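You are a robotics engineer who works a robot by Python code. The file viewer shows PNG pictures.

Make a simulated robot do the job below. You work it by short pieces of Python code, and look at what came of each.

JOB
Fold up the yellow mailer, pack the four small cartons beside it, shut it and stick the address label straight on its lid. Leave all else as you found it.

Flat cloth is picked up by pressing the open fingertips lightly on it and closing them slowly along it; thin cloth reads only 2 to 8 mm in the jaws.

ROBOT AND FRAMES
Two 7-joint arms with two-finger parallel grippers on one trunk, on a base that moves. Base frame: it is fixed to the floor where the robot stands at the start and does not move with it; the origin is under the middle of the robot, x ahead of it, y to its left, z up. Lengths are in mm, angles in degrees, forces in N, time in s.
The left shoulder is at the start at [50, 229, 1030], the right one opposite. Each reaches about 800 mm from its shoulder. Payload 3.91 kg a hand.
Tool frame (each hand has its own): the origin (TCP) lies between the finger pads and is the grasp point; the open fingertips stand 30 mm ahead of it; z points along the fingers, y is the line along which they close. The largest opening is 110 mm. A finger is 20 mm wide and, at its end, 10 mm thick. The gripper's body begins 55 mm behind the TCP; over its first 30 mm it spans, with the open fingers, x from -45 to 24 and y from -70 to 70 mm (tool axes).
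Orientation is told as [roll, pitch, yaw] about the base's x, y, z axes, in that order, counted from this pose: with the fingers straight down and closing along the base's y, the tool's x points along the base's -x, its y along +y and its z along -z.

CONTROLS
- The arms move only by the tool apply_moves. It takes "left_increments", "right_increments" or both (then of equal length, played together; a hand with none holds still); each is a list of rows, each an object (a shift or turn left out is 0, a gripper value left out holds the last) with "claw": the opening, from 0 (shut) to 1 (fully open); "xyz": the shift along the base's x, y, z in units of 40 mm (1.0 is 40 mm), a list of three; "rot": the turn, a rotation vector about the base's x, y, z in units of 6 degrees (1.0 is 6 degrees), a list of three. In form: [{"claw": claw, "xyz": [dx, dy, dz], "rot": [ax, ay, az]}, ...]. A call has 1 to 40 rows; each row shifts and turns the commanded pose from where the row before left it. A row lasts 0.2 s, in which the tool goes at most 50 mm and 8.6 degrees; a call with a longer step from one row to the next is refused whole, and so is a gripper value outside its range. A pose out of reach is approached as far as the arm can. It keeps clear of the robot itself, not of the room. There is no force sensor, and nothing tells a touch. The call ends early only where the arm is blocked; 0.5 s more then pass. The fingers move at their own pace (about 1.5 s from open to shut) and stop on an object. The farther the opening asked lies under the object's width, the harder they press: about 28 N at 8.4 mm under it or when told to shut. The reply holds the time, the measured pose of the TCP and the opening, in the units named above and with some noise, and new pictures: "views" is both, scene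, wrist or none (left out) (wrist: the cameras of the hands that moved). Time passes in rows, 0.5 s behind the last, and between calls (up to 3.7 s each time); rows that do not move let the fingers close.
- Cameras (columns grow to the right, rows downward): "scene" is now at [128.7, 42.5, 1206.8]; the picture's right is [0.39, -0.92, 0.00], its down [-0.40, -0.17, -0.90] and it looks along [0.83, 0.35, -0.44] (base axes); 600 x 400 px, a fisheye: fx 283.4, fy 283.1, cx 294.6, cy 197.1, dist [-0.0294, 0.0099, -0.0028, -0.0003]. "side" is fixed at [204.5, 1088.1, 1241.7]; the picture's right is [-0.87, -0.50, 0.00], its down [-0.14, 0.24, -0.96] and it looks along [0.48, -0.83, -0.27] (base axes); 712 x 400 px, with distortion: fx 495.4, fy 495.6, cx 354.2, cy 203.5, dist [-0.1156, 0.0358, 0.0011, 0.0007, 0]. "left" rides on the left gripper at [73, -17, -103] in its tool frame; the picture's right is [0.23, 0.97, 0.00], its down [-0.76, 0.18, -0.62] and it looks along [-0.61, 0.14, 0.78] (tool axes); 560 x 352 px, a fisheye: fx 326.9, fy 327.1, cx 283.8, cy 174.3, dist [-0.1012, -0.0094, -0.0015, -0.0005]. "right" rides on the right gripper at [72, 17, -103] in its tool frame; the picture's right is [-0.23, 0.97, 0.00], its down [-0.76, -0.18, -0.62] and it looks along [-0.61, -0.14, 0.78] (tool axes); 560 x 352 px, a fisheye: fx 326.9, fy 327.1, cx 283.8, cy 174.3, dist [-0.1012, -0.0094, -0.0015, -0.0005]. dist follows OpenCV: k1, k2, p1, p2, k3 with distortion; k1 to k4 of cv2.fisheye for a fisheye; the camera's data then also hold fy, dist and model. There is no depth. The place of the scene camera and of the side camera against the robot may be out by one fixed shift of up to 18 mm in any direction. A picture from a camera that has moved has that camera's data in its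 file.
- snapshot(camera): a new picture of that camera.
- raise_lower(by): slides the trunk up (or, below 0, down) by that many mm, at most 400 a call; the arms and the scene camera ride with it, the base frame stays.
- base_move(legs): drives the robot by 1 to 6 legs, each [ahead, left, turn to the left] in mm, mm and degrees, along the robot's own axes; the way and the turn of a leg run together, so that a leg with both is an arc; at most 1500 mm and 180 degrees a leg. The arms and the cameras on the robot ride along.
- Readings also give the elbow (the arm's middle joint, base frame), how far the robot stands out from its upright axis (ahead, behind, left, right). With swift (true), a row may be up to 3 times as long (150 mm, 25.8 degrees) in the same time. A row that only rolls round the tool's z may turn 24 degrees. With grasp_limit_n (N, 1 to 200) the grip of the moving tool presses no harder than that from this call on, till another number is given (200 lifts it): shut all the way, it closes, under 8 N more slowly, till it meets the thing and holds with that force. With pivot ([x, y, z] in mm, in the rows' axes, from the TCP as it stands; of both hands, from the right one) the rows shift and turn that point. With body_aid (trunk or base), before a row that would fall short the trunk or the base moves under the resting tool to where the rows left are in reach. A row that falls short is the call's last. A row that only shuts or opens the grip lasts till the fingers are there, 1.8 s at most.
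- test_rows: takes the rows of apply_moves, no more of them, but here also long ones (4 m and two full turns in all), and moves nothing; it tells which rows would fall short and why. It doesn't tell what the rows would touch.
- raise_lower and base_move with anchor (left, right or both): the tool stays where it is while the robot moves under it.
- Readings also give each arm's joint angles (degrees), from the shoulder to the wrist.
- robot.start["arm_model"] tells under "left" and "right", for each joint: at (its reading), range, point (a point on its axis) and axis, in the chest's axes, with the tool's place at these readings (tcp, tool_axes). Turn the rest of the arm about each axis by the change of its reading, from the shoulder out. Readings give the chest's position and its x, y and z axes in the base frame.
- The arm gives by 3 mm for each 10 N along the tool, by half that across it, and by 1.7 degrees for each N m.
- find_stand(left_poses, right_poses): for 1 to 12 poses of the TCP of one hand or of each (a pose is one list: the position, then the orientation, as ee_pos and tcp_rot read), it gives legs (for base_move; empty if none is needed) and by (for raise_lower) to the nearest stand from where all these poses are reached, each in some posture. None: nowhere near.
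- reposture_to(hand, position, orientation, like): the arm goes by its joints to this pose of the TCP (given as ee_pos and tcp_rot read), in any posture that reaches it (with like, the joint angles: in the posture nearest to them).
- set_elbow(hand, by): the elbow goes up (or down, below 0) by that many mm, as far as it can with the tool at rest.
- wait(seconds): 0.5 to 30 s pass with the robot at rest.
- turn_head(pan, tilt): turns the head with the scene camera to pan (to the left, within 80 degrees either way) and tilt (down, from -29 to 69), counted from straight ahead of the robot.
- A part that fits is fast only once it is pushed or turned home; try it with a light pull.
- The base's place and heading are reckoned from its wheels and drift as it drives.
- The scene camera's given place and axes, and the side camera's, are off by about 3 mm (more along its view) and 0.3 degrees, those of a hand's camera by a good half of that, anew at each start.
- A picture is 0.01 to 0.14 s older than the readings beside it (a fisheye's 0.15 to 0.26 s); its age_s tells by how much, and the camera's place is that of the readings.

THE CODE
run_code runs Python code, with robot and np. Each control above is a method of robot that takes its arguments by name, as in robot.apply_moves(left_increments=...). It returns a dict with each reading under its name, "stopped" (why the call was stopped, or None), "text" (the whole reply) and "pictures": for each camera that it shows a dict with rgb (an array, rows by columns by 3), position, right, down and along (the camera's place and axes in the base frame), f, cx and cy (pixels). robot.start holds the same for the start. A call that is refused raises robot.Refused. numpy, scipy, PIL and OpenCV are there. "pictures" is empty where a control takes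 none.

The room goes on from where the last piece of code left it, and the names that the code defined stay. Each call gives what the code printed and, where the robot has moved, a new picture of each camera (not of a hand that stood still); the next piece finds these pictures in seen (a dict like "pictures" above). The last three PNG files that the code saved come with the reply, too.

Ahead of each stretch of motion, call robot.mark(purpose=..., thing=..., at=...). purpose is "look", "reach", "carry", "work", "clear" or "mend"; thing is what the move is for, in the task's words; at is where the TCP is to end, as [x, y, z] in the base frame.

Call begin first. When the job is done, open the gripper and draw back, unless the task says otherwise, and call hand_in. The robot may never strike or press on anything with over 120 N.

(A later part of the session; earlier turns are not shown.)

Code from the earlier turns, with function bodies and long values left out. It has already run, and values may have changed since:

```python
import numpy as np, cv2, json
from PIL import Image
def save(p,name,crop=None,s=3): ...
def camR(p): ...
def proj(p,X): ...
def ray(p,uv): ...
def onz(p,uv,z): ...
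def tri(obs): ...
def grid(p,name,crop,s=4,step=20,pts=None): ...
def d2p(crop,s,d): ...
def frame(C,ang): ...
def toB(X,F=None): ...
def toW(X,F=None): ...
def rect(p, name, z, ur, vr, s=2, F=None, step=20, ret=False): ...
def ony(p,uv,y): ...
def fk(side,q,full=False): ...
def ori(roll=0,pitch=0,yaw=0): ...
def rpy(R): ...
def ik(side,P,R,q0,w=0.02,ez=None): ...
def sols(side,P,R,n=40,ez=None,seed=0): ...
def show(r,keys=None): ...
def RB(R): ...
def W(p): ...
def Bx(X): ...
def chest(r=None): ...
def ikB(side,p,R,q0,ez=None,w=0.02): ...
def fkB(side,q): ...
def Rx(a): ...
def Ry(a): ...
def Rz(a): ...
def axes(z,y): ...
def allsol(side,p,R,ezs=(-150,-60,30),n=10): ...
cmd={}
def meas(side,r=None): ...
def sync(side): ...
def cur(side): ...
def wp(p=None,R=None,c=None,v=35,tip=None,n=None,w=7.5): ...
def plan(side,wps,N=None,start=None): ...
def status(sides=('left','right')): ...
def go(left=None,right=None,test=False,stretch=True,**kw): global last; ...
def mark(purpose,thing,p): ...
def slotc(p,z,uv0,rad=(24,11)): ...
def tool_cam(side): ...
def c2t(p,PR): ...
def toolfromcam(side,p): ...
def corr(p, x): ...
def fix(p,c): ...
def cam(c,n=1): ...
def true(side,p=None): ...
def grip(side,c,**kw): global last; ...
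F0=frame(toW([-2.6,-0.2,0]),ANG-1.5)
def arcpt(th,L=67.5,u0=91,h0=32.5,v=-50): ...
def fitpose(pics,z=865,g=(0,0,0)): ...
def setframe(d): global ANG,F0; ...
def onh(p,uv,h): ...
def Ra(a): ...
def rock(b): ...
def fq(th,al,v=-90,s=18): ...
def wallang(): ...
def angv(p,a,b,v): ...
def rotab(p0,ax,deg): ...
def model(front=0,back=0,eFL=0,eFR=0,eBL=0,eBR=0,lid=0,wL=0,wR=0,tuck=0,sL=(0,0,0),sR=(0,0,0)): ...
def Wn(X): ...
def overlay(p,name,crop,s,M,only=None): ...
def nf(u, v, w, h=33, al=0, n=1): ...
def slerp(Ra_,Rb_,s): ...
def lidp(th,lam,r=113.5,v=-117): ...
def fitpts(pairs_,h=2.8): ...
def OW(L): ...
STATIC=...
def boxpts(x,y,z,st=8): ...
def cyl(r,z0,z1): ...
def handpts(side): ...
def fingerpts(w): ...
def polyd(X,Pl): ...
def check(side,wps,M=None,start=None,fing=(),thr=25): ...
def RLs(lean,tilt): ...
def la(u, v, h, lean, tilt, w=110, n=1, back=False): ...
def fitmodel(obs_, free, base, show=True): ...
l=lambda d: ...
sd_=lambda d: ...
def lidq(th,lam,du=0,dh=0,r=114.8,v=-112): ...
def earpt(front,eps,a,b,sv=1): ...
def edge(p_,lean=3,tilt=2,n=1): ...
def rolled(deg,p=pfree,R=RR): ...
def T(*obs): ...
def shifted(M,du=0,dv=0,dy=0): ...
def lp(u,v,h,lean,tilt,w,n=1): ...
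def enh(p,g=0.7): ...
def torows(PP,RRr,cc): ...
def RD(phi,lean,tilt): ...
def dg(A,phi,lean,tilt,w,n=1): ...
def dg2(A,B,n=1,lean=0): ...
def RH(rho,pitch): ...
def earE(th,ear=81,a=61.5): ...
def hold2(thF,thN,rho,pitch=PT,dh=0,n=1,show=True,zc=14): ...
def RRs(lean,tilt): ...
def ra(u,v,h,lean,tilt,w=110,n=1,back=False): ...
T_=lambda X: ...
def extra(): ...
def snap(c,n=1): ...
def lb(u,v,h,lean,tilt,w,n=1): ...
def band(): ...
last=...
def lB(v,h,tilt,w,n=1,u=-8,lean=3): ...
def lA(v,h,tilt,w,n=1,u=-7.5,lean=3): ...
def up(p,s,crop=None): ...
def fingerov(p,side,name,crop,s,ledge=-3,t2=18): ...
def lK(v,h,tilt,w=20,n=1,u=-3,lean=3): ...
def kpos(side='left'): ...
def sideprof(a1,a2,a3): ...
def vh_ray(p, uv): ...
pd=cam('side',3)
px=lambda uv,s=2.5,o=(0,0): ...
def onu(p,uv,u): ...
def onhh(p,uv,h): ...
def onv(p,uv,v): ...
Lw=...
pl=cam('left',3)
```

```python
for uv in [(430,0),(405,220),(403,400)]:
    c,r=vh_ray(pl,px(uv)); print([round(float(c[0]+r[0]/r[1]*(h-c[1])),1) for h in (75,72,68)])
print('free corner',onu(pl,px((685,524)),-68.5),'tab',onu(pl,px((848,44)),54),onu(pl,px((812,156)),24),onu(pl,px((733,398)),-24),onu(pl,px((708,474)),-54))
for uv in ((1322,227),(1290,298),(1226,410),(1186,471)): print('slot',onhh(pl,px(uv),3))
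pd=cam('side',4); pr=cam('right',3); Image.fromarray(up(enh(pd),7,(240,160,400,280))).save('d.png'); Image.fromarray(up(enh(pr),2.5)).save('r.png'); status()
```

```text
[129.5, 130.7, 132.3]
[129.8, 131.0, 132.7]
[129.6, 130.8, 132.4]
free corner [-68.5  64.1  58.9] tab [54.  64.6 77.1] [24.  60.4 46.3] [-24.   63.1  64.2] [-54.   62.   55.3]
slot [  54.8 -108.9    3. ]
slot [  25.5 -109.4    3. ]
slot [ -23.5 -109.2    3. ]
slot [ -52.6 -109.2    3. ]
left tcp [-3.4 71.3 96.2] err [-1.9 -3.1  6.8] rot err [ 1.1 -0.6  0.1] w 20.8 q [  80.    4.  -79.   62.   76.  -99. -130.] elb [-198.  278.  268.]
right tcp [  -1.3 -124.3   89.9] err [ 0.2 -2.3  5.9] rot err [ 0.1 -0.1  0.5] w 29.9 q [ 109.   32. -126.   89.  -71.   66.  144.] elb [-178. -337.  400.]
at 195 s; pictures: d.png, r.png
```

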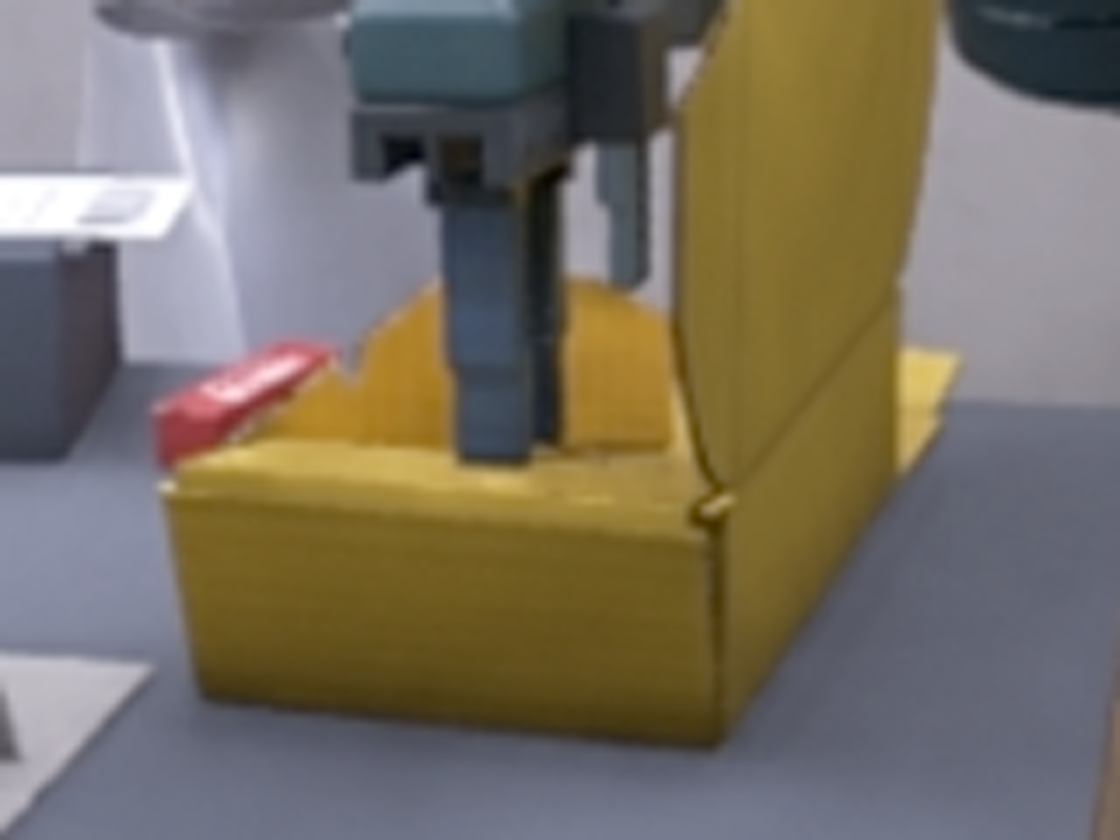

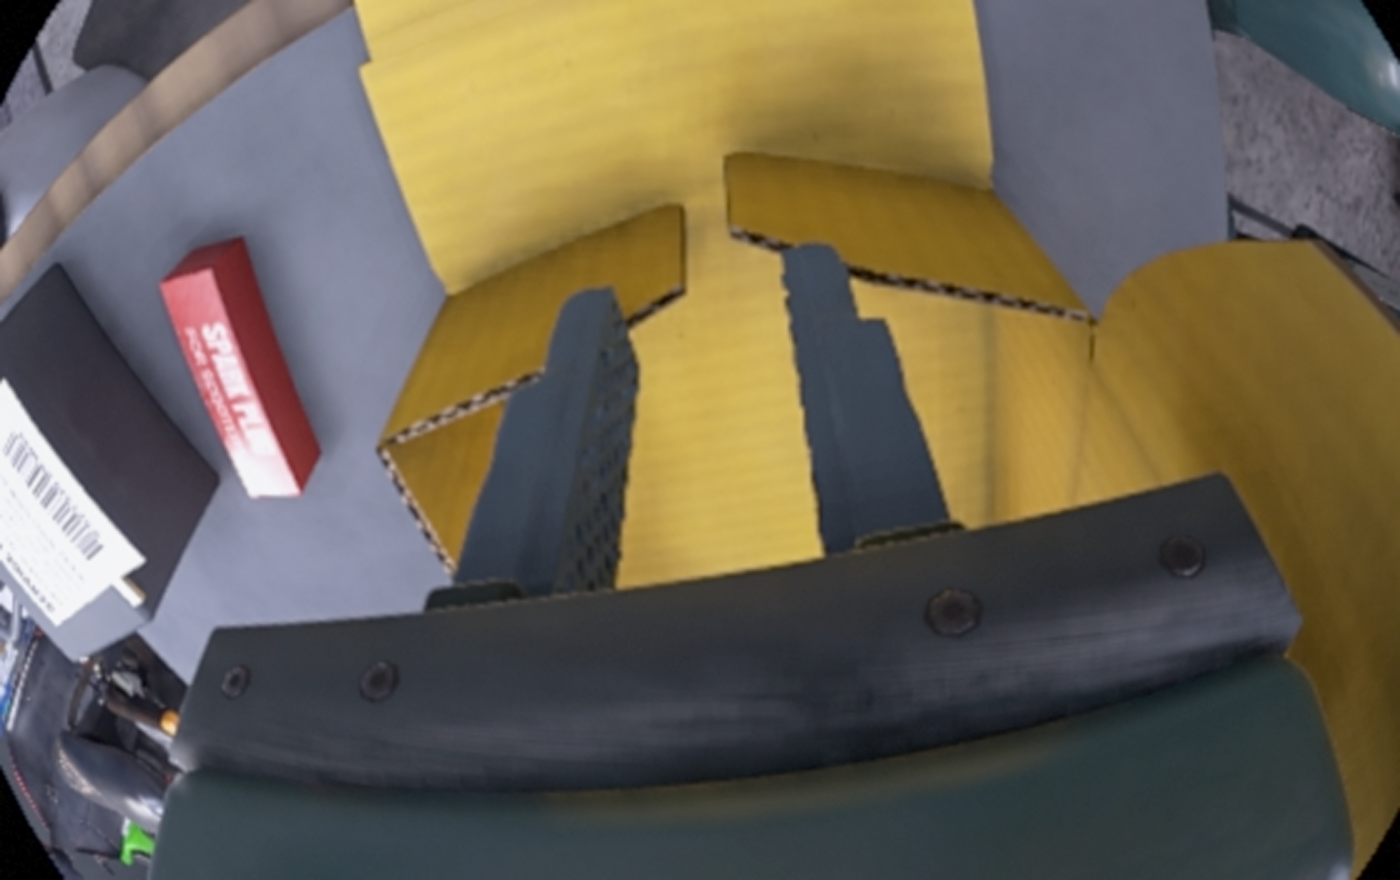

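```python
am=robot.start['arm_model']
print({k:(v if k!='joints' else None) for k,v in am['left'].items()} if isinstance(am['left'],dict) else am['left'])
print(am['left'])
print({k:np.round(Bx(v)).tolist() for k,v in STATIC.items()})
print([k for k in last])
```

```text
{'at': [-14.39, 128.56, 32.87, 99.07, 129.14, -95.99, 27.45], 'range': [[-66.0, 170.0], [-23.0, 147.0], [-147.0, 147.0], [2.0, 144.0], [-164.0, 164.0], [-115.0, 115.0], [-172.0, 172.0]], 'point': [[50.0, 164.6, 0.0], [50.0, 229.0, 0.0], [64.4, 301.7, 56.1], [116.4, 464.6, 191.2], [207.1, 435.1, 213.8], [387.3, 341.8, 235.1], [387.3, 341.8, 180.1]], 'axis': [[0.0, -1.0, 0.0], [0.9686, 0.0, -0.2485], [-0.1549, -0.782, -0.6037], [0.3624, 0.5235, -0.7711], [-0.8831, 0.4573, -0.1045], [-0.4598, -0.888, -0.0005], [-0.0004, -0.0003, 1.0]], 'slides': [False, False, False, False, False, False, False], 'tcp': [387.4, 341.9, 45.1], 'tool_axes': [[-1.0, -0.0013, -0.0004], [-0.0013, 1.0, 0.0003], [0.0004, 0.0003, -1.0]]}
{'at': [-14.39, 128.56, 32.87, 99.07, 129.14, -95.99, 27.45], 'range': [[-66.0, 170.0], [-23.0, 147.0], [-147.0, 147.0], [2.0, 144.0], [-164.0, 164.0], [-115.0, 115.0], [-172.0, 172.0]], 'point': [[50.0, 164.6, 0.0], [50.0, 229.0, 0.0], [64.4, 301.7, 56.1], [116.4, 464.6, 191.2], [207.1, 435.1, 213.8], [387.3, 341.8, 235.1], [387.3, 341.8, 180.1]], 'axis': [[0.0, -1.0, 0.0], [0.9686, 0.0, -0.2485], [-0.1549, -0.782, -0.6037], [0.3624, 0.5235, -0.7711], [-0.8831, 0.4573, -0.1045], [-0.4598, -0.888, -0.0005], [-0.0004, -0.0003, 1.0]], 'slides': [False, False, False, False, False, False, False], 'tcp': [387.4, 341.9, 45.1], 'tool_axes': [[-1.0, -0.0013, -0.0004], [-0.0013, 1.0, 0.0003], [0.0004, 0.0003, -1.0]]}
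{'signboard': [[142.0, 108.0, 246.0], [115.0, 467.0, 246.0], [260.0, 471.0, 2.0], [288.0, 111.0, 2.0]], 'gusR': [[107.0, 177.0, 4.0], [163.0, 180.0, 193.0], [282.0, 191.0, 4.0]], 'gusL': [[90.0, 391.0, 4.0], [147.0, 394.0, 193.0], [265.0, 405.0, 4.0]], 'label': [[177.0, -85.0, 75.0], [198.0, -163.0, 75.0], [309.0, -134.0, 75.0], [288.0, -58.0, 75.0]], 'dispF': [[205.0, -61.0, 72.0], [236.0, -174.0, 72.0], [236.0, -174.0, 1.0], [205.0, -61.0, 1.0]], 'dispL': [[205.0, -61.0, 72.0], [333.0, -26.0, 72.0], [333.0, -26.0, 1.0], [205.0, -61.0, 1.0]], 'bar': [[149.0, -261.0, 166.0], [347.0, -484.0, 166.0], [347.0, -484.0, 126.0], [149.0, -261.0, 126.0]]}
['stopped', 'text', 't', 'left_ee_pos', 'left_tcp_rot', 'left_width', 'left_joint angles', 'left_elbow', 'right_ee_pos', 'right_tcp_rot', 'right_width', 'right_joint angles', 'right_elbow', "left joints allow a turn about the tool's z of", 'trunk travel left (down, up)', 'robot x, y, heading', 'stands out', 'chest position', 'chest axes', 'head pan, tilt', 'pictures']
at 195 s; pictures: none, as the robot has not moved
```

```python
def RL2(lean,tilt): return Rx(-tilt)@Ry(lean)@ori(0,0,180)
def cB(v,h,tilt,w,lean,n=1,u=-34): return wp([u,v+2,h+3],RL2(lean,tilt),c=w,tip=[10,-w/2,30],n=n)   # low corner of the outer pad
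def cA(v,h,tilt,w,lean,n=1,u=-34): return wp([u,v+2,h+3],RL2(lean,tilt),c=w,tip=[10,w/2,30],n=n)
print(np.round(RL2(30,0),2),np.round(RLs(30,0),2))
def campts(side):
    cy=-17 if side=='left' else 17; s=-1 if side=='left' else 1
    al=np.array([-0.61,-0.14*s,0.78]); rt=np.array([-0.23*s,0.97,0]); dn=np.cross(al,rt)
    B=boxpts((-19,19),(-19,19),(2,-36),6); return np.array([73,cy,-103])+B@np.array([rt,dn,al])
def handpts(side):
    cy=-17 if side=='left' else 17
    return np.concatenate([boxpts((-26,24),(-70,70),(-55,-112)),boxpts((-47,-24),(-25,25),(-68,-115)),cyl(40,-112,-160),cyl(50,-160,-235),campts(side),boxpts((30,80),(cy/2-8,cy/2+8),(-120,-140))])
L1=[cB(95,80,3,30,6,1.5,u=2),cB(128,90,14,45,13,2,u=-16),cB(163,80,26,45,19,2,u=-32),cB(170,62,30,45,20,1.3),cB(166,47,30,45,20,1.3),cB(157,47,30,45,20,1),cB(144,55.5,28,45,21,1.3),cB(131.6,60,24,45,23,1.3),cB(118,61,17,45,25,1.5),cB(117,61,6,45,28,1.5)]
L2=[cA(75,61,0,43,30.5,1.5),cA(81,49,0,36.5,30.5,2),cA(89,39.5,0,28,30.5,2),cA(99,33,0,18.5,30.5,2),cA(104.5,26,0,13,30.5,2),cA(105.5,12,0,13,30.5,2)]
L3=[cA(105.5,5,0,13,30.5,2)]
M=model(front=89,back=89,eFL=88,eBL=88,eFR=80,eBR=80,lid=3,sL=(90,90,90))
Mo={k:M[k] for k in ('lid','wL','tuck','front','back')}
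e=check('left',L1,Mo,fing=('back','wL','lid'),thr=40); e=check('left',L2,Mo,start=e,fing=('back','wL','lid'),thr=40); e=check('left',L3,Mo,start=e,thr=40)
go(left=L1+L2+L3,test=True)
q=np.array(last['left_joint angles'],float)
PP,RRr,cc=plan('left',L1+L2+L3)
for i in range(0,len(PP),3):
    o=ikB('left',Bx(PP[i]),F0[1]@RRr[i],q); q=o[0] if isinstance(o,tuple) else o
    print(i,np.round(q),np.round(fkB('left',q)[2][3]),np.round(fkB('left',q)[2][5]))
```

```text
[[ 0.9 -0.  -0.5]
 [-0.  -1.   0. ]
 [-0.5  0.  -0.9]] [[ 0.9 -0.  -0.5]
 [-0.  -1.   0. ]
 [-0.5  0.  -0.9]]
left 15 rows {'signboard': (30.0, 15), 'gusR': (33.8, 12), 'lid': (22.3, 3), 'f:lid': (21.5, 11), 'wL': (18.2, 10), 'f:wL': (21.1, 7), 'tuck': (23.7, 3), 'f:back': (24.5, 15), 'hmin': (91.3, 9), 'f:hmin': (45.0, 9)}
left 12 rows {'signboard': (9.9, 6), 'gusR': (23.1, 12), 'lid': (32.6, 0), 'f:lid': (22.9, 0), 'wL': (32.7, 0), 'f:wL': (23.5, 0), 'front': (22.6, 12), 'f:back': (22.9, 12), 'hmin': (77.2, 12), 'f:hmin': (15.0, 12)}
left 2 rows {'signboard': (21.8, 0), 'gusR': (22.2, 2), 'lid': (39.4, 0), 'wL': (39.4, 0), 'front': (20.1, 2), 'hmin': (70.2, 2), 'f:hmin': (8.0, 2)}
29 rows; every row is in reach
0 [  79.    5.  -79.   62.   76.  -98. -131.] [-203.  278.  264.] [  8.  65. 279.]
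3 [  78.   13.  -70.   65.   88. -101. -137.] [-212.  322.  262.] [ 22. 140. 310.]
6 [  71.   22.  -62.   64.   99. -103. -149.] [-238.  371.  234.] [ 30. 244. 278.]
9 [  68.   22.  -62.   62.   99. -101. -153.] [-242.  369.  218.] [ 32. 248. 243.]
12 [  72.   15.  -65.   58.   97. -104. -148.] [-223.  335.  233.] [ 43. 198. 261.]
15 [  78.    3.  -73.   44.   92. -112. -144.] [-203.  267.  259.] [ 60. 120. 264.]
18 [  79.   -4.  -77.   34.   89. -115. -147.] [-200.  233.  264.] [ 69. 100. 251.]
21 [  78.   -3.  -78.   33.   88. -113. -148.] [-201.  235.  258.] [ 69. 106. 236.]
24 [  77.   -3.  -78.   33.   88. -113. -149.] [-202.  239.  253.] [ 69. 112. 227.]
27 [  76.   -3.  -79.   31.   87. -111. -150.] [-204.  235.  246.] [ 69. 114. 209.]
at 195 s; pictures: scene, side
```

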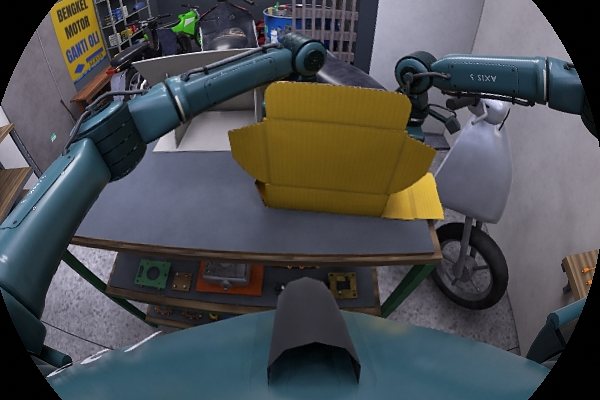

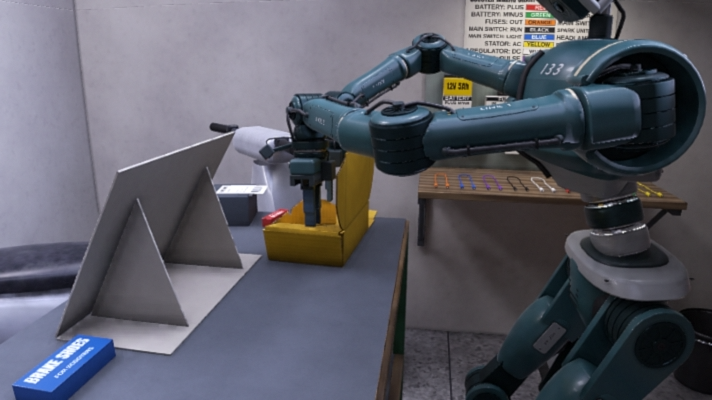

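```python
U=-38
L1=[cB(95,80,3,32,6,1.5,u=2),cB(128,90,14,45,13,2,u=-16),cB(163,80,26,45,20,2,u=-34),cB(170,62,30,45,22,1.3,U),cB(166,47,30,45,22,1.3,U),cB(157,47,30,45,22,1,U),cB(144,55.5,28,45,22,1.3,U),cB(131.6,60,24,45,23,1.3,U),cB(118,61,17,45,23,1.5,U),cB(117,61,8,45,24,1.5,U)]
L2=[cA(75,61,0,43,24,1.5,U),cA(81,49,0,36.5,24,2,U),cA(89,39.5,0,28,25,2,U),cA(99,33,0,18.5,26,2,U),cA(104.5,26,0,13,28,2,U),cA(105.5,12,0,13,30.5,2,U)]
e=check('left',L1,Mo,fing=('back','wL','lid'),thr=40); e=check('left',L2,Mo,start=e,fing=('back','wL','lid'),thr=40)
mark('mend','yellow mailer: left side wall',[-30,100,95])
go(left=L1); extra()
def cpos(side='left'):
    P,R=toolfromcam(side,snap(side,3)); w=last[side+'_width']; sg=-1 if side=='left' else 1
    print('outer pad corner',Bx(P+R@np.array([10,sg*w/2,30])),'inner',Bx(P+R@np.array([10,-sg*w/2,30])),'rail',Bx(P+R@np.array([24,0,-55])),'y',np.round(F0[1]@R[:,1],3),'w',w)
cpos()
pl=cam('left',3); pd=cam('side',3); Image.fromarray(up(enh(pl),2.5)).save('l.png'); Image.fromarray(up(enh(pd),5,(200,90,400,280))).save('d.png')
```

```text
left 15 rows {'signboard': (30.6, 2), 'gusR': (35.2, 10), 'lid': (19.4, 14), 'f:lid': (17.6, 11), 'wL': (17.1, 10), 'f:wL': (17.3, 7), 'tuck': (23.8, 3), 'f:back': (20.4, 15), 'hmin': (90.0, 9), 'f:hmin': (45.0, 9)}
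left 12 rows {'signboard': (23.0, 10), 'gusR': (25.0, 12), 'lid': (20.7, 0), 'f:lid': (18.3, 0), 'wL': (20.8, 0), 'f:wL': (19.1, 1), 'tuck': (31.7, 0), 'front': (19.0, 12), 'f:back': (18.4, 7), 'hmin': (77.2, 12), 'f:hmin': (15.0, 12)}
t 198.6 15 rows
left tcp [-35.7 105.5 100.6] err [-0.7  4.4  2.3] rot err [ 1.9 -0.2 -0.1] w 45.9 q [  78.    7.  -74.   54.   92. -109. -139.] elb [-206.  295.  258.]
extra: [] []
outer pad corner [-36.5 124.8  67.3] inner [-36.5  79.2  72.2] rail [ 10.6 109.7 141.5] y [-0.  -1.   0.1] w 45.9
at 199 s; pictures: scene, left, side, l.png, d.png
```

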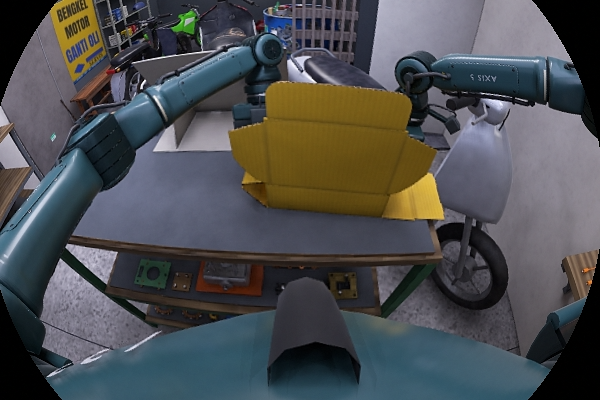

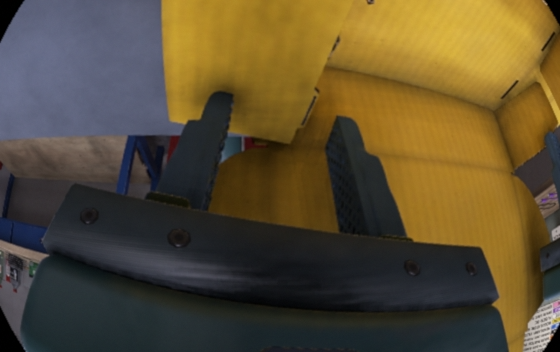

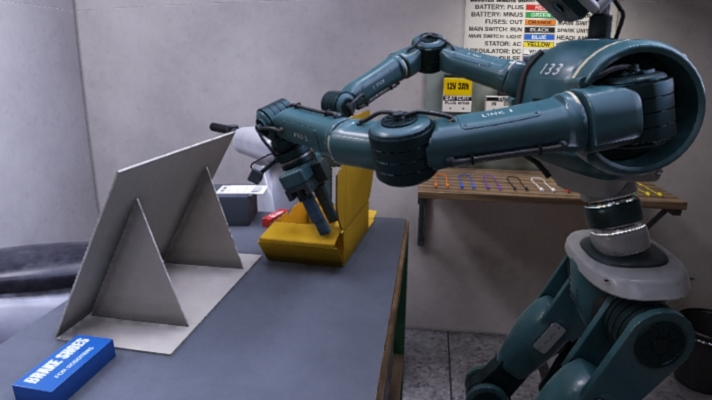

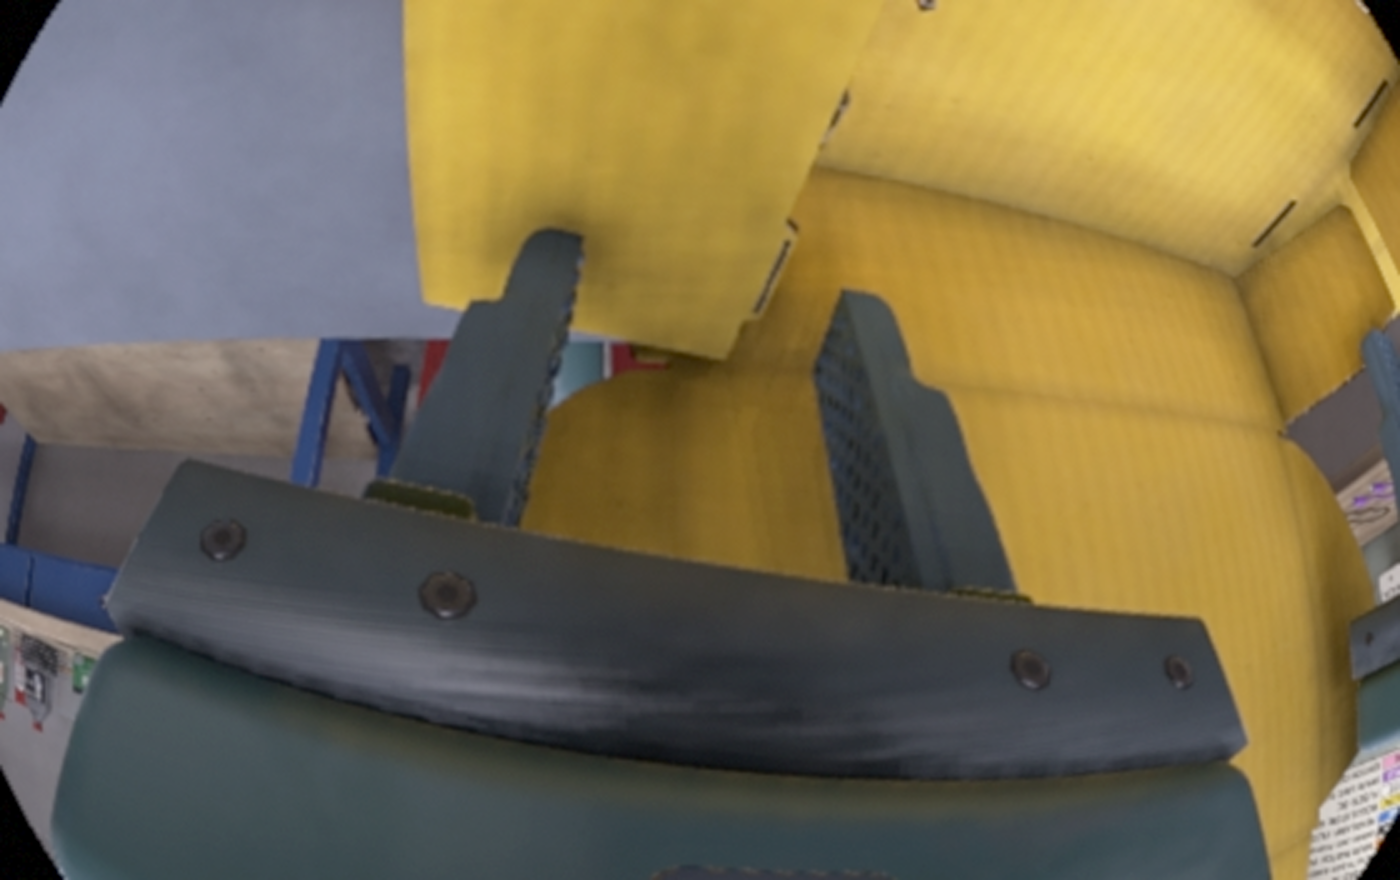

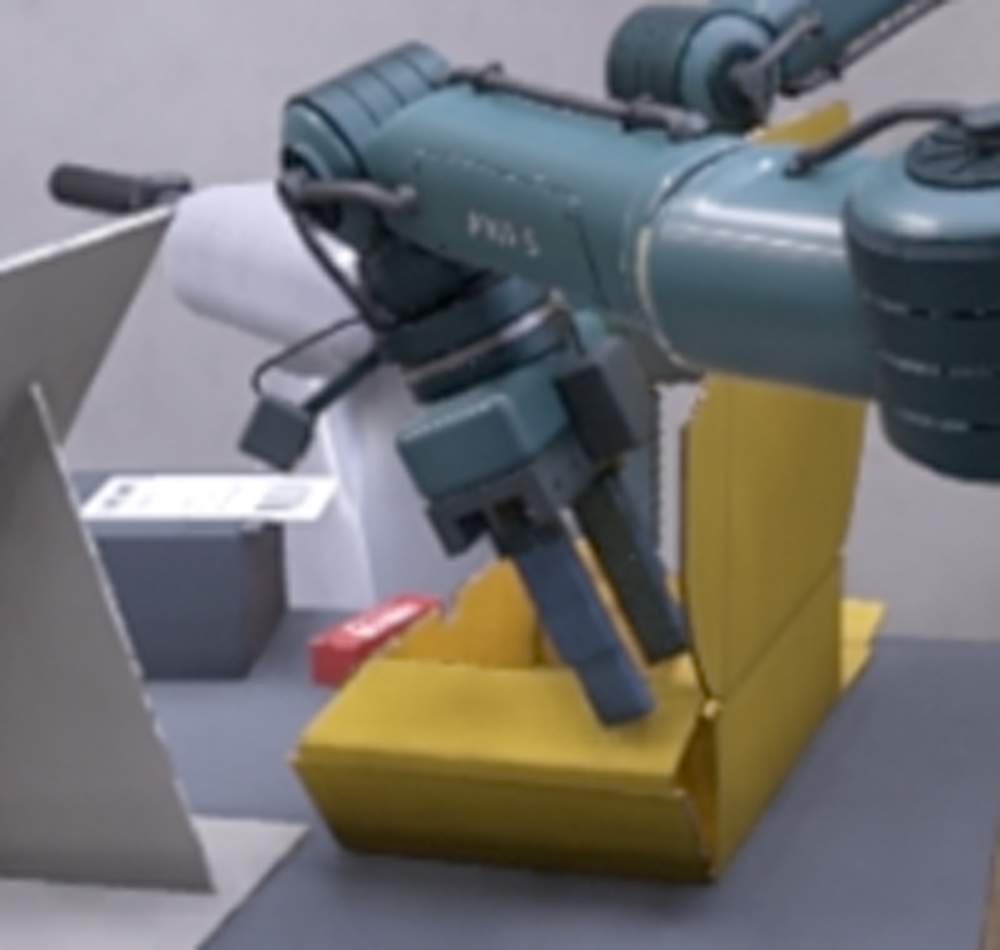

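```python
L1=[cB(133,84,12,72,24,2,U),cB(163,80,21,98,23,2,U),cB(174,62,25,100,22,1.5,U),cB(171,42,25,100,22,1.5,U),cB(160,40,25,100,22,1.2,U),cB(152,45.5,25,100,22,1,U),cB(144,51,25,95,22,1,U),cB(130,57.5,25,80,23,1.6,U),cB(119,60,24,62,23,1.8,U),cB(117.5,60,19,45,23,2,U),cB(117.5,60.5,10,45,24,1.6,U)]
e=check('left',L1,Mo,fing=('back','wL','lid'),thr=40)
go(left=L1,test=True)
mark('mend','yellow mailer: left side wall',[-30,100,95])
go(left=L1); extra(); cpos()
pl=cam('left',3); pd=cam('side',3); Image.fromarray(up(enh(pl),2.5)).save('l.png'); Image.fromarray(up(enh(pd),5,(200,90,400,280))).save('d.png')
```

```text
left 18 rows {'gusR': (36.1, 8), 'lid': (19.4, 17), 'f:lid': (16.4, 5), 'wL': (16.8, 10), 'f:wL': (17.7, 2), 'tuck': (20.5, 2), 'f:back': (20.4, 0), 'hmin': (101.7, 8), 'f:hmin': (39.3, 8)}
18 rows; every row is in reach
t 202.6 18 rows
left tcp [-36.4  99.7  93.3] err [-1.5 -3.2 -5.1] rot err [ 0.8 -0.5 -0.1] w 67.4 q [  78.    9.  -77.   55.   96. -105. -140.] elb [-206.  301.  256.]
extra: [] []
outer pad corner [-36.  127.4  58.8] inner [-36.1  60.9  69.7] rail [ 10.8 105.8 135.6] y [-0.  -1.   0.2] w 67.4
at 203 s; pictures: scene, left, side, l.png, d.png
```

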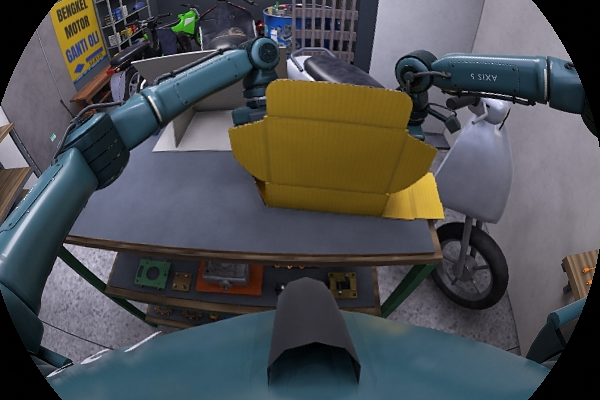

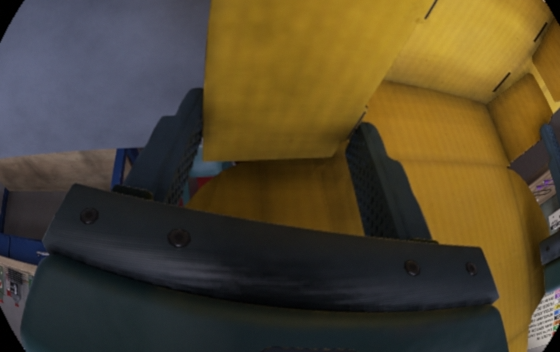

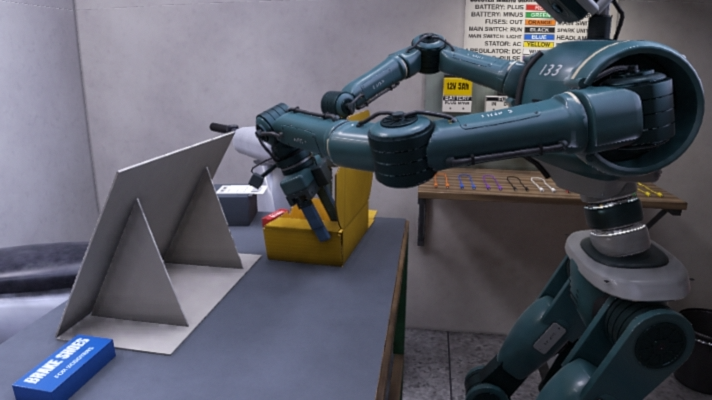

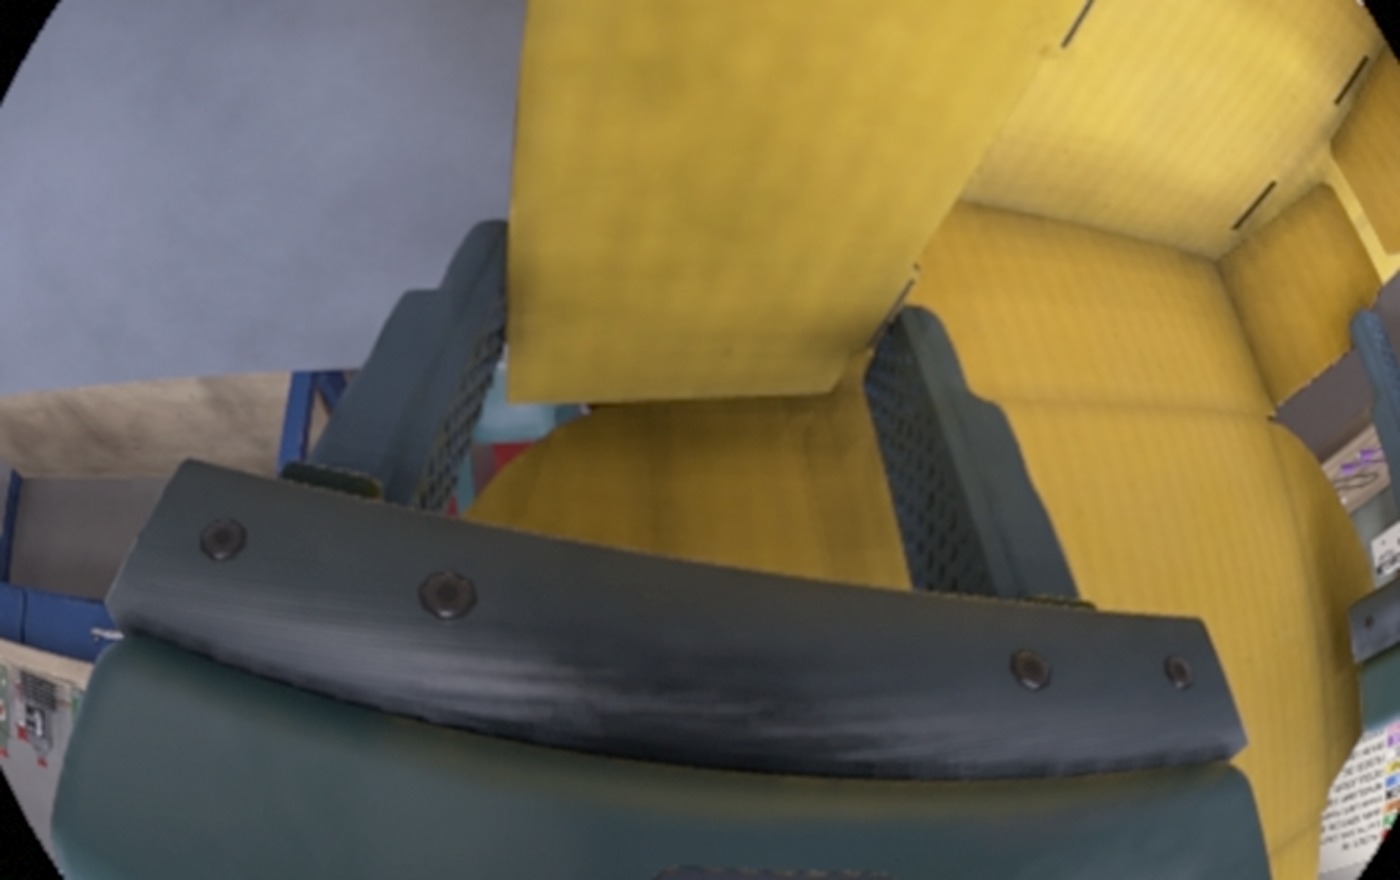

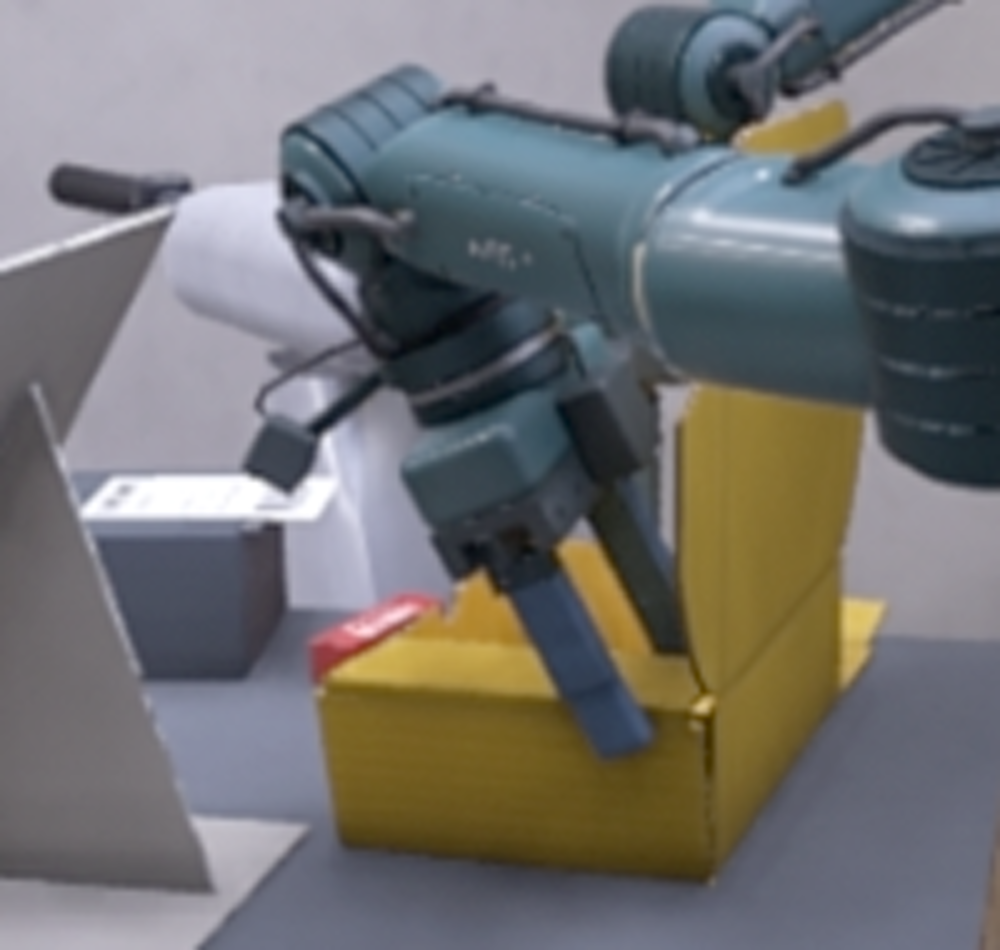

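```python
LEAD=0
_torows0=torows
def torows(PP,RRr,cc):
    cc=np.array(cc,float)
    if LEAD: cc=np.concatenate([cc[:1],cc[np.minimum(np.arange(1,len(cc))+LEAD,len(cc)-1)]])
    return _torows0(PP,RRr,cc)
cmd['left'][2]=67.4
L1=[cB(126,59,10,80,24,3,U),cB(119,60,26,80,23,3,U),cB(118,60,27,44,23,4,U),cB(117.5,60,25,44,23,1.5,U)]
e=check('left',L1,Mo,fing=('back','wL','lid'),thr=40)
LEAD=2
mark('mend','yellow mailer: left side wall',[-30,108,95])
go(left=L1); extra(); cpos()
pl=cam('left',3); pd=cam('side',3); Image.fromarray(up(enh(pl),2.5)).save('l.png')
```

```text
left 12 rows {'gusR': (38.0, 10), 'lid': (19.1, 6), 'f:lid': (17.1, 7), 'wL': (18.4, 7), 'f:wL': (20.3, 7), 'tuck': (27.9, 5), 'f:back': (21.4, 12), 'hmin': (106.5, 10), 'f:hmin': (58.0, 10)}
t 205.3 12 rows
left tcp [-35.8 112.7  98.9] err [-0.3 -0.2 -2. ] rot err [1.  0.1 0.1] w 69.0 q [  74.   16.  -71.   60.  102. -101. -146.] elb [-219.  335.  239.]
extra: [] []
outer pad corner [-37.6 131.1  56.2] inner [-37.5  68.   84.2] rail [  8.7 129.2 136.6] y [ 0.  -0.9  0.4] w 69.0
at 205 s; pictures: scene, left, side, l.png
```

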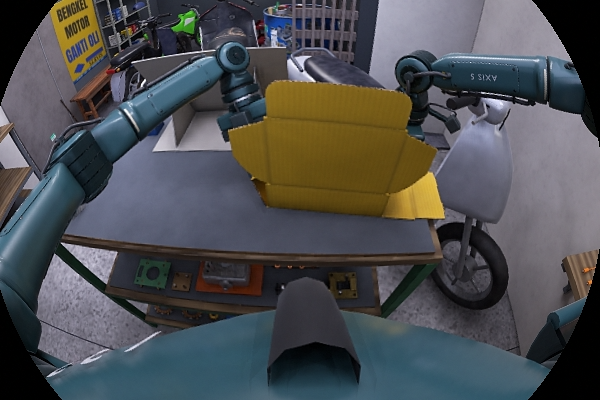

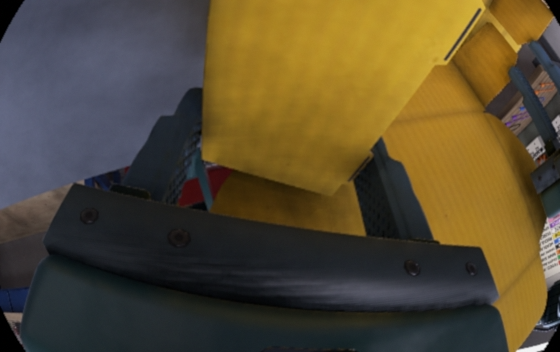

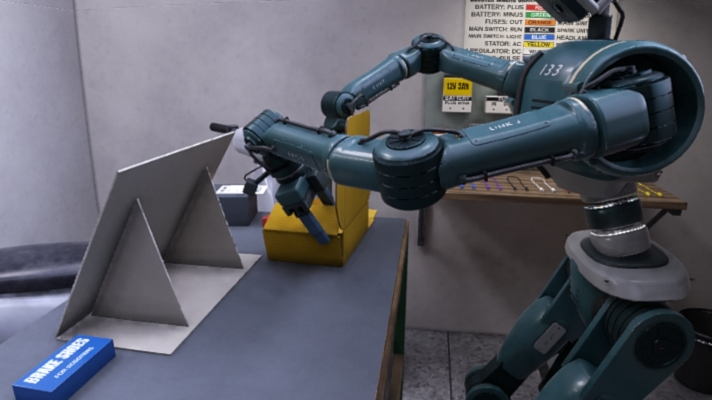

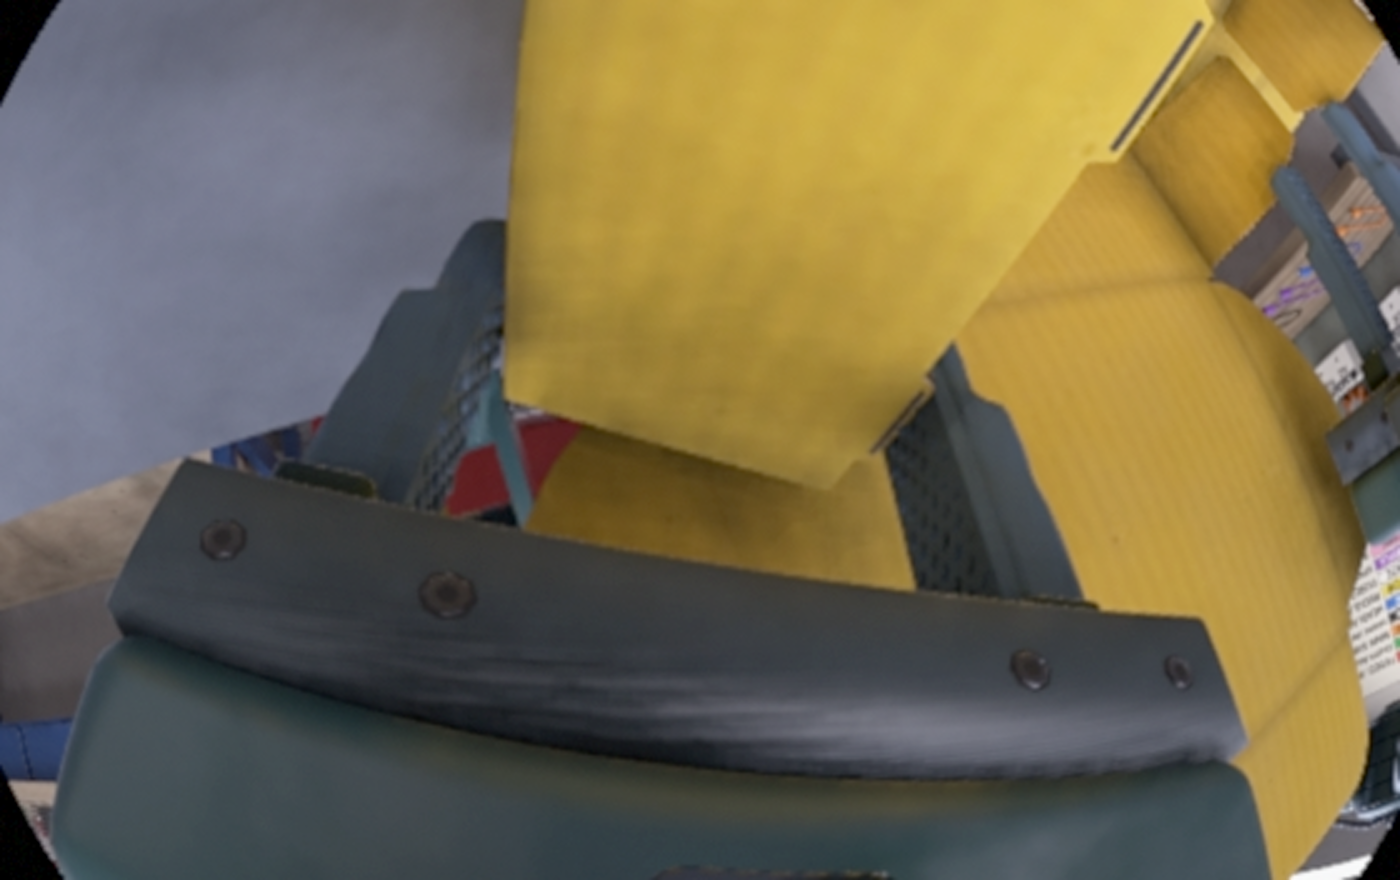

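```python
print('free corner',onu(pl,px((828,489)),-68.5),'hinge',onu(pl,px((506,400)),-71))
cmd['left'][2]=69
LEAD=3
L1=[cB(131,56,25,69,23,2,U),cB(127,58,25,90,23,2,U),cB(118,60,25,90,23,2,U)]
go(left=L1); extra(); cpos()
pl=cam('left',3); pd=cam('side',3); Image.fromarray(up(enh(pl),2.5)).save('l.png'); Image.fromarray(up(enh(pd),5,(200,90,400,280))).save('d.png')
```

```text
free corner [-68.5  80.7 107.3] hinge [-71.  137.9  73. ]
t 206.9 6 rows
left tcp [-35.1  90.8 105.9] err [ 0.4 -1.7 -4.7] rot err [0.6 0.  0.1] w 90.1 q [  75.   13.  -70.   59.  102. -100. -144.] elb [-215.  323.  242.]
extra: [] []
outer pad corner [-36.9 118.2  59.4] inner [-36.8  36.2  96.7] rail [  9.3 107.4 144.3] y [ 0.  -0.9  0.4] w 90.1
at 207 s; pictures: scene, left, side, l.png, d.png
```

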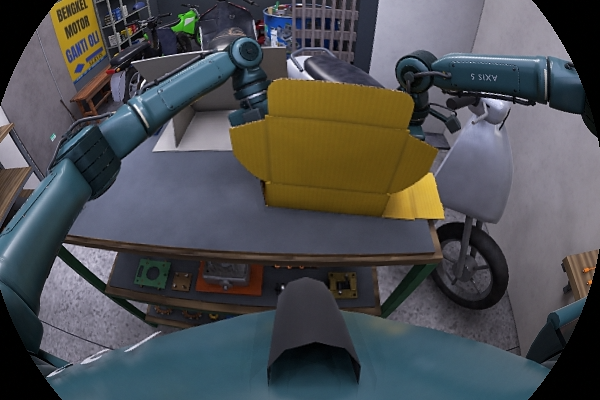

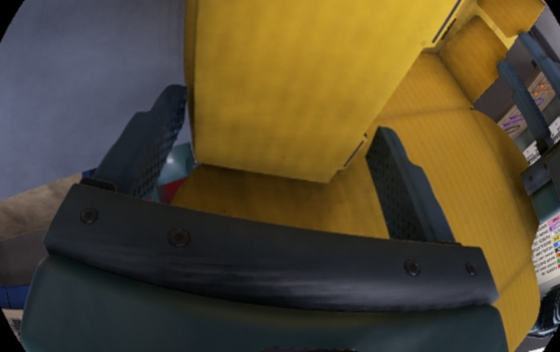

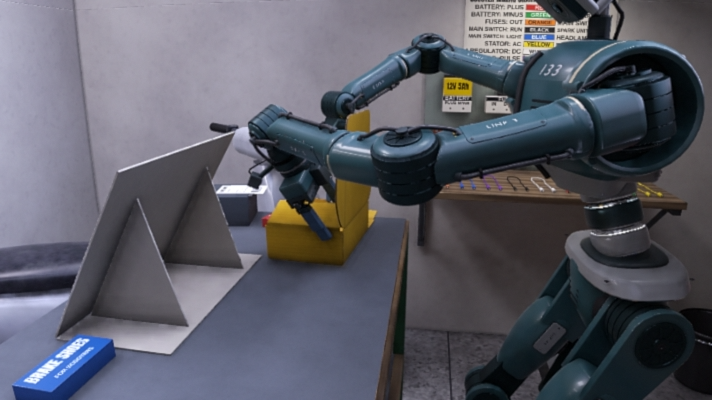

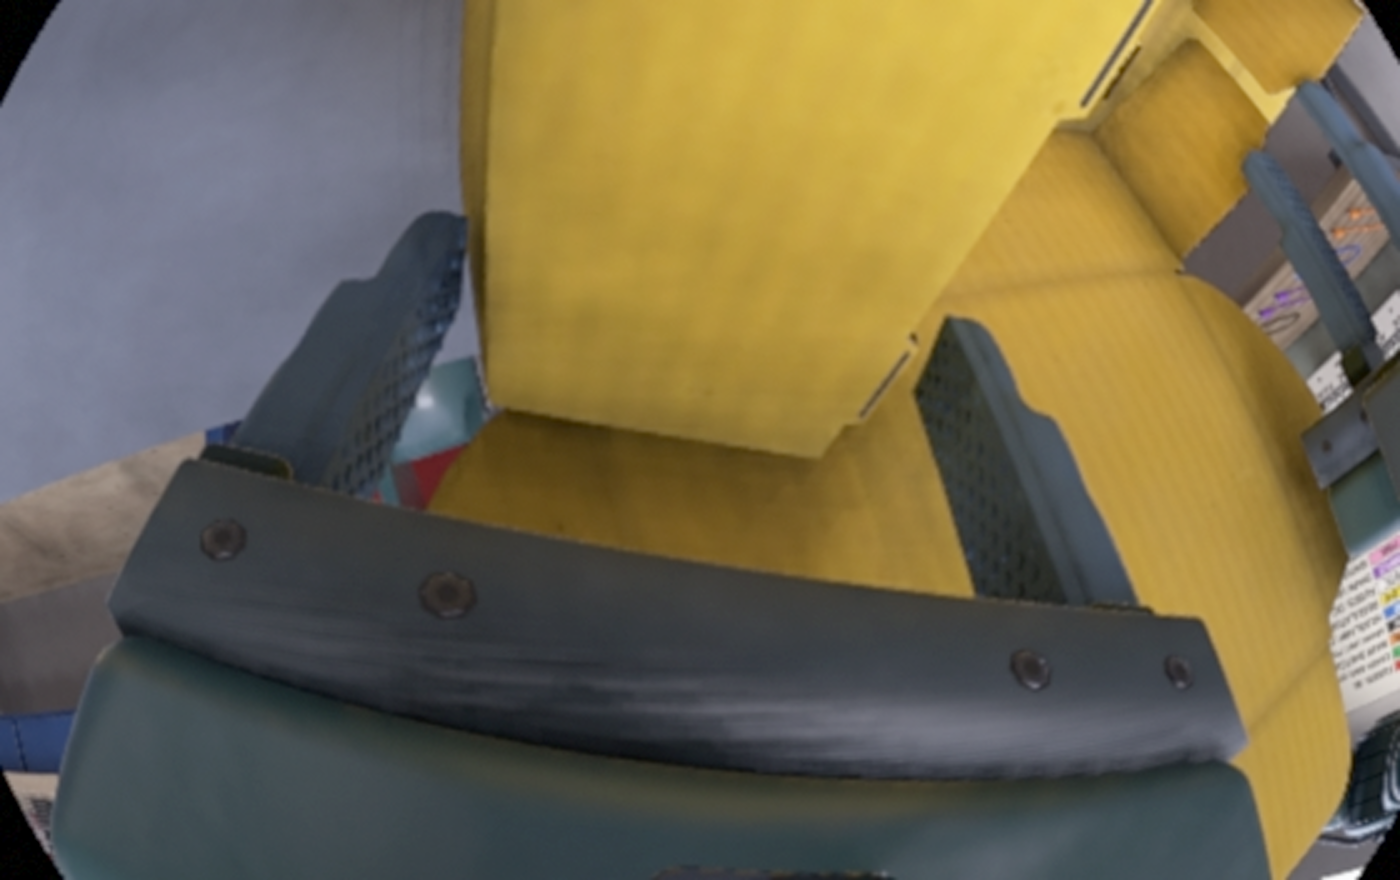

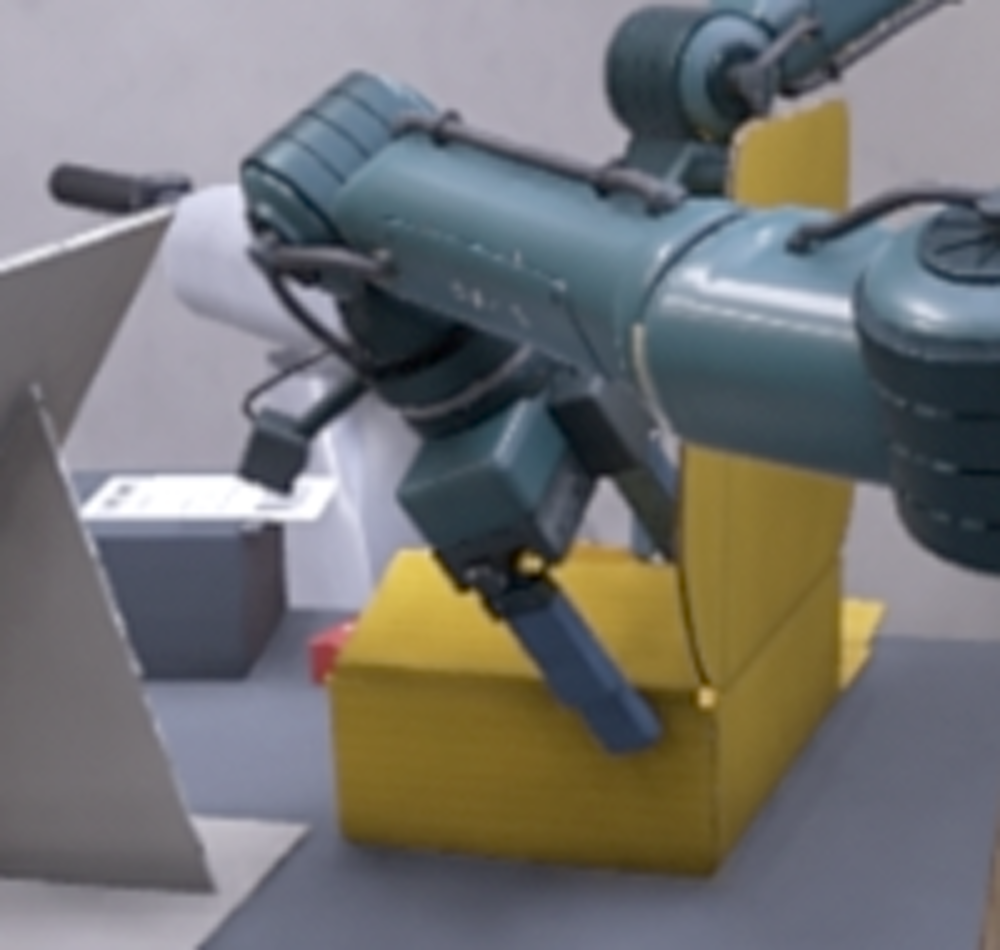

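```python
print('free corner',onu(pl,px((820,458)),-68.5),'hinge',onu(pl,px((494,406)),-71))
print('tab',onu(pl,px((1085,104)),24),onu(pl,px((912,347)),-24),onu(pl,px((860,418)),-54))
print('slot',onhh(pl,px((1139,46)),3),onhh(pl,px((1107,97)),3),'corner',onhh(pl,px((1093,134)),3))
for uv in [(463,0),(461,150),(497,0),(486,200)]:
    c,r=vh_ray(pl,px(uv)); print([round(float(c[0]+r[0]/r[1]*(h-c[1])),1) for h in (76,72,2)])
print('side: corners',onhh(pd,px((716,874),5,(200,90)),1),onhh(pd,px((345,839),5,(200,90)),1),' before',onhh(pd,px((712,882),5,(200,90)),1),onhh(pd,px((341,843),5,(200,90)),1))
pr=cam('right',3); ps=cam('scene',3)
M=model(front=89,back=89,eFL=88,eBL=88,eFR=80,eBR=80,lid=3,sL=(88,40,32))
overlay(enh(pr),'r.png',np.array([100,0,500,220]),3.5,M,only=('base','front','back','oR','iR'))
overlay(enh(ps),'s.png',np.array([220,70,460,230]),5,M,only=('back','lid','oR','iR','tuck','wL','wR'))
status()
```

```text
free corner [-68.5  57.3 108.3] hinge [-71.  118.1  80.9]
tab [ 24.   45.3 102.1] [-24.   57.5 110. ] [-54.   53.5 107.6]
slot [ -24.  -113.7    3. ] [ -53.4 -114.7    3. ] corner [ -75.  -121.6    3. ]
[122.3, 121.8, 113.7]
[122.0, 121.5, 113.2]
[118.1, 117.4, 105.8]
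[118.2, 117.6, 106.1]
side: corners [-71.1 104.4   1. ] [ 79.  105.2   1. ]  before [-71.5 112.2   1. ] [ 78.9 109.4   1. ]
left tcp [-35.1  90.8 105.9] err [ 0.4 -1.7 -4.7] rot err [0.6 0.  0.1] w 90.1 q [  75.   13.  -70.   59.  102. -100. -144.] elb [-215.  323.  242.]
right tcp [   0.2 -123.2   89.8] err [ 1.7 -1.2  5.8] rot err [ 0.2 -0.4  0.5] w 29.9 q [ 110.   32. -126.   89.  -72.   66.  144.] elb [-178. -342.  396.]
at 207 s; pictures: r.png, s.png
```

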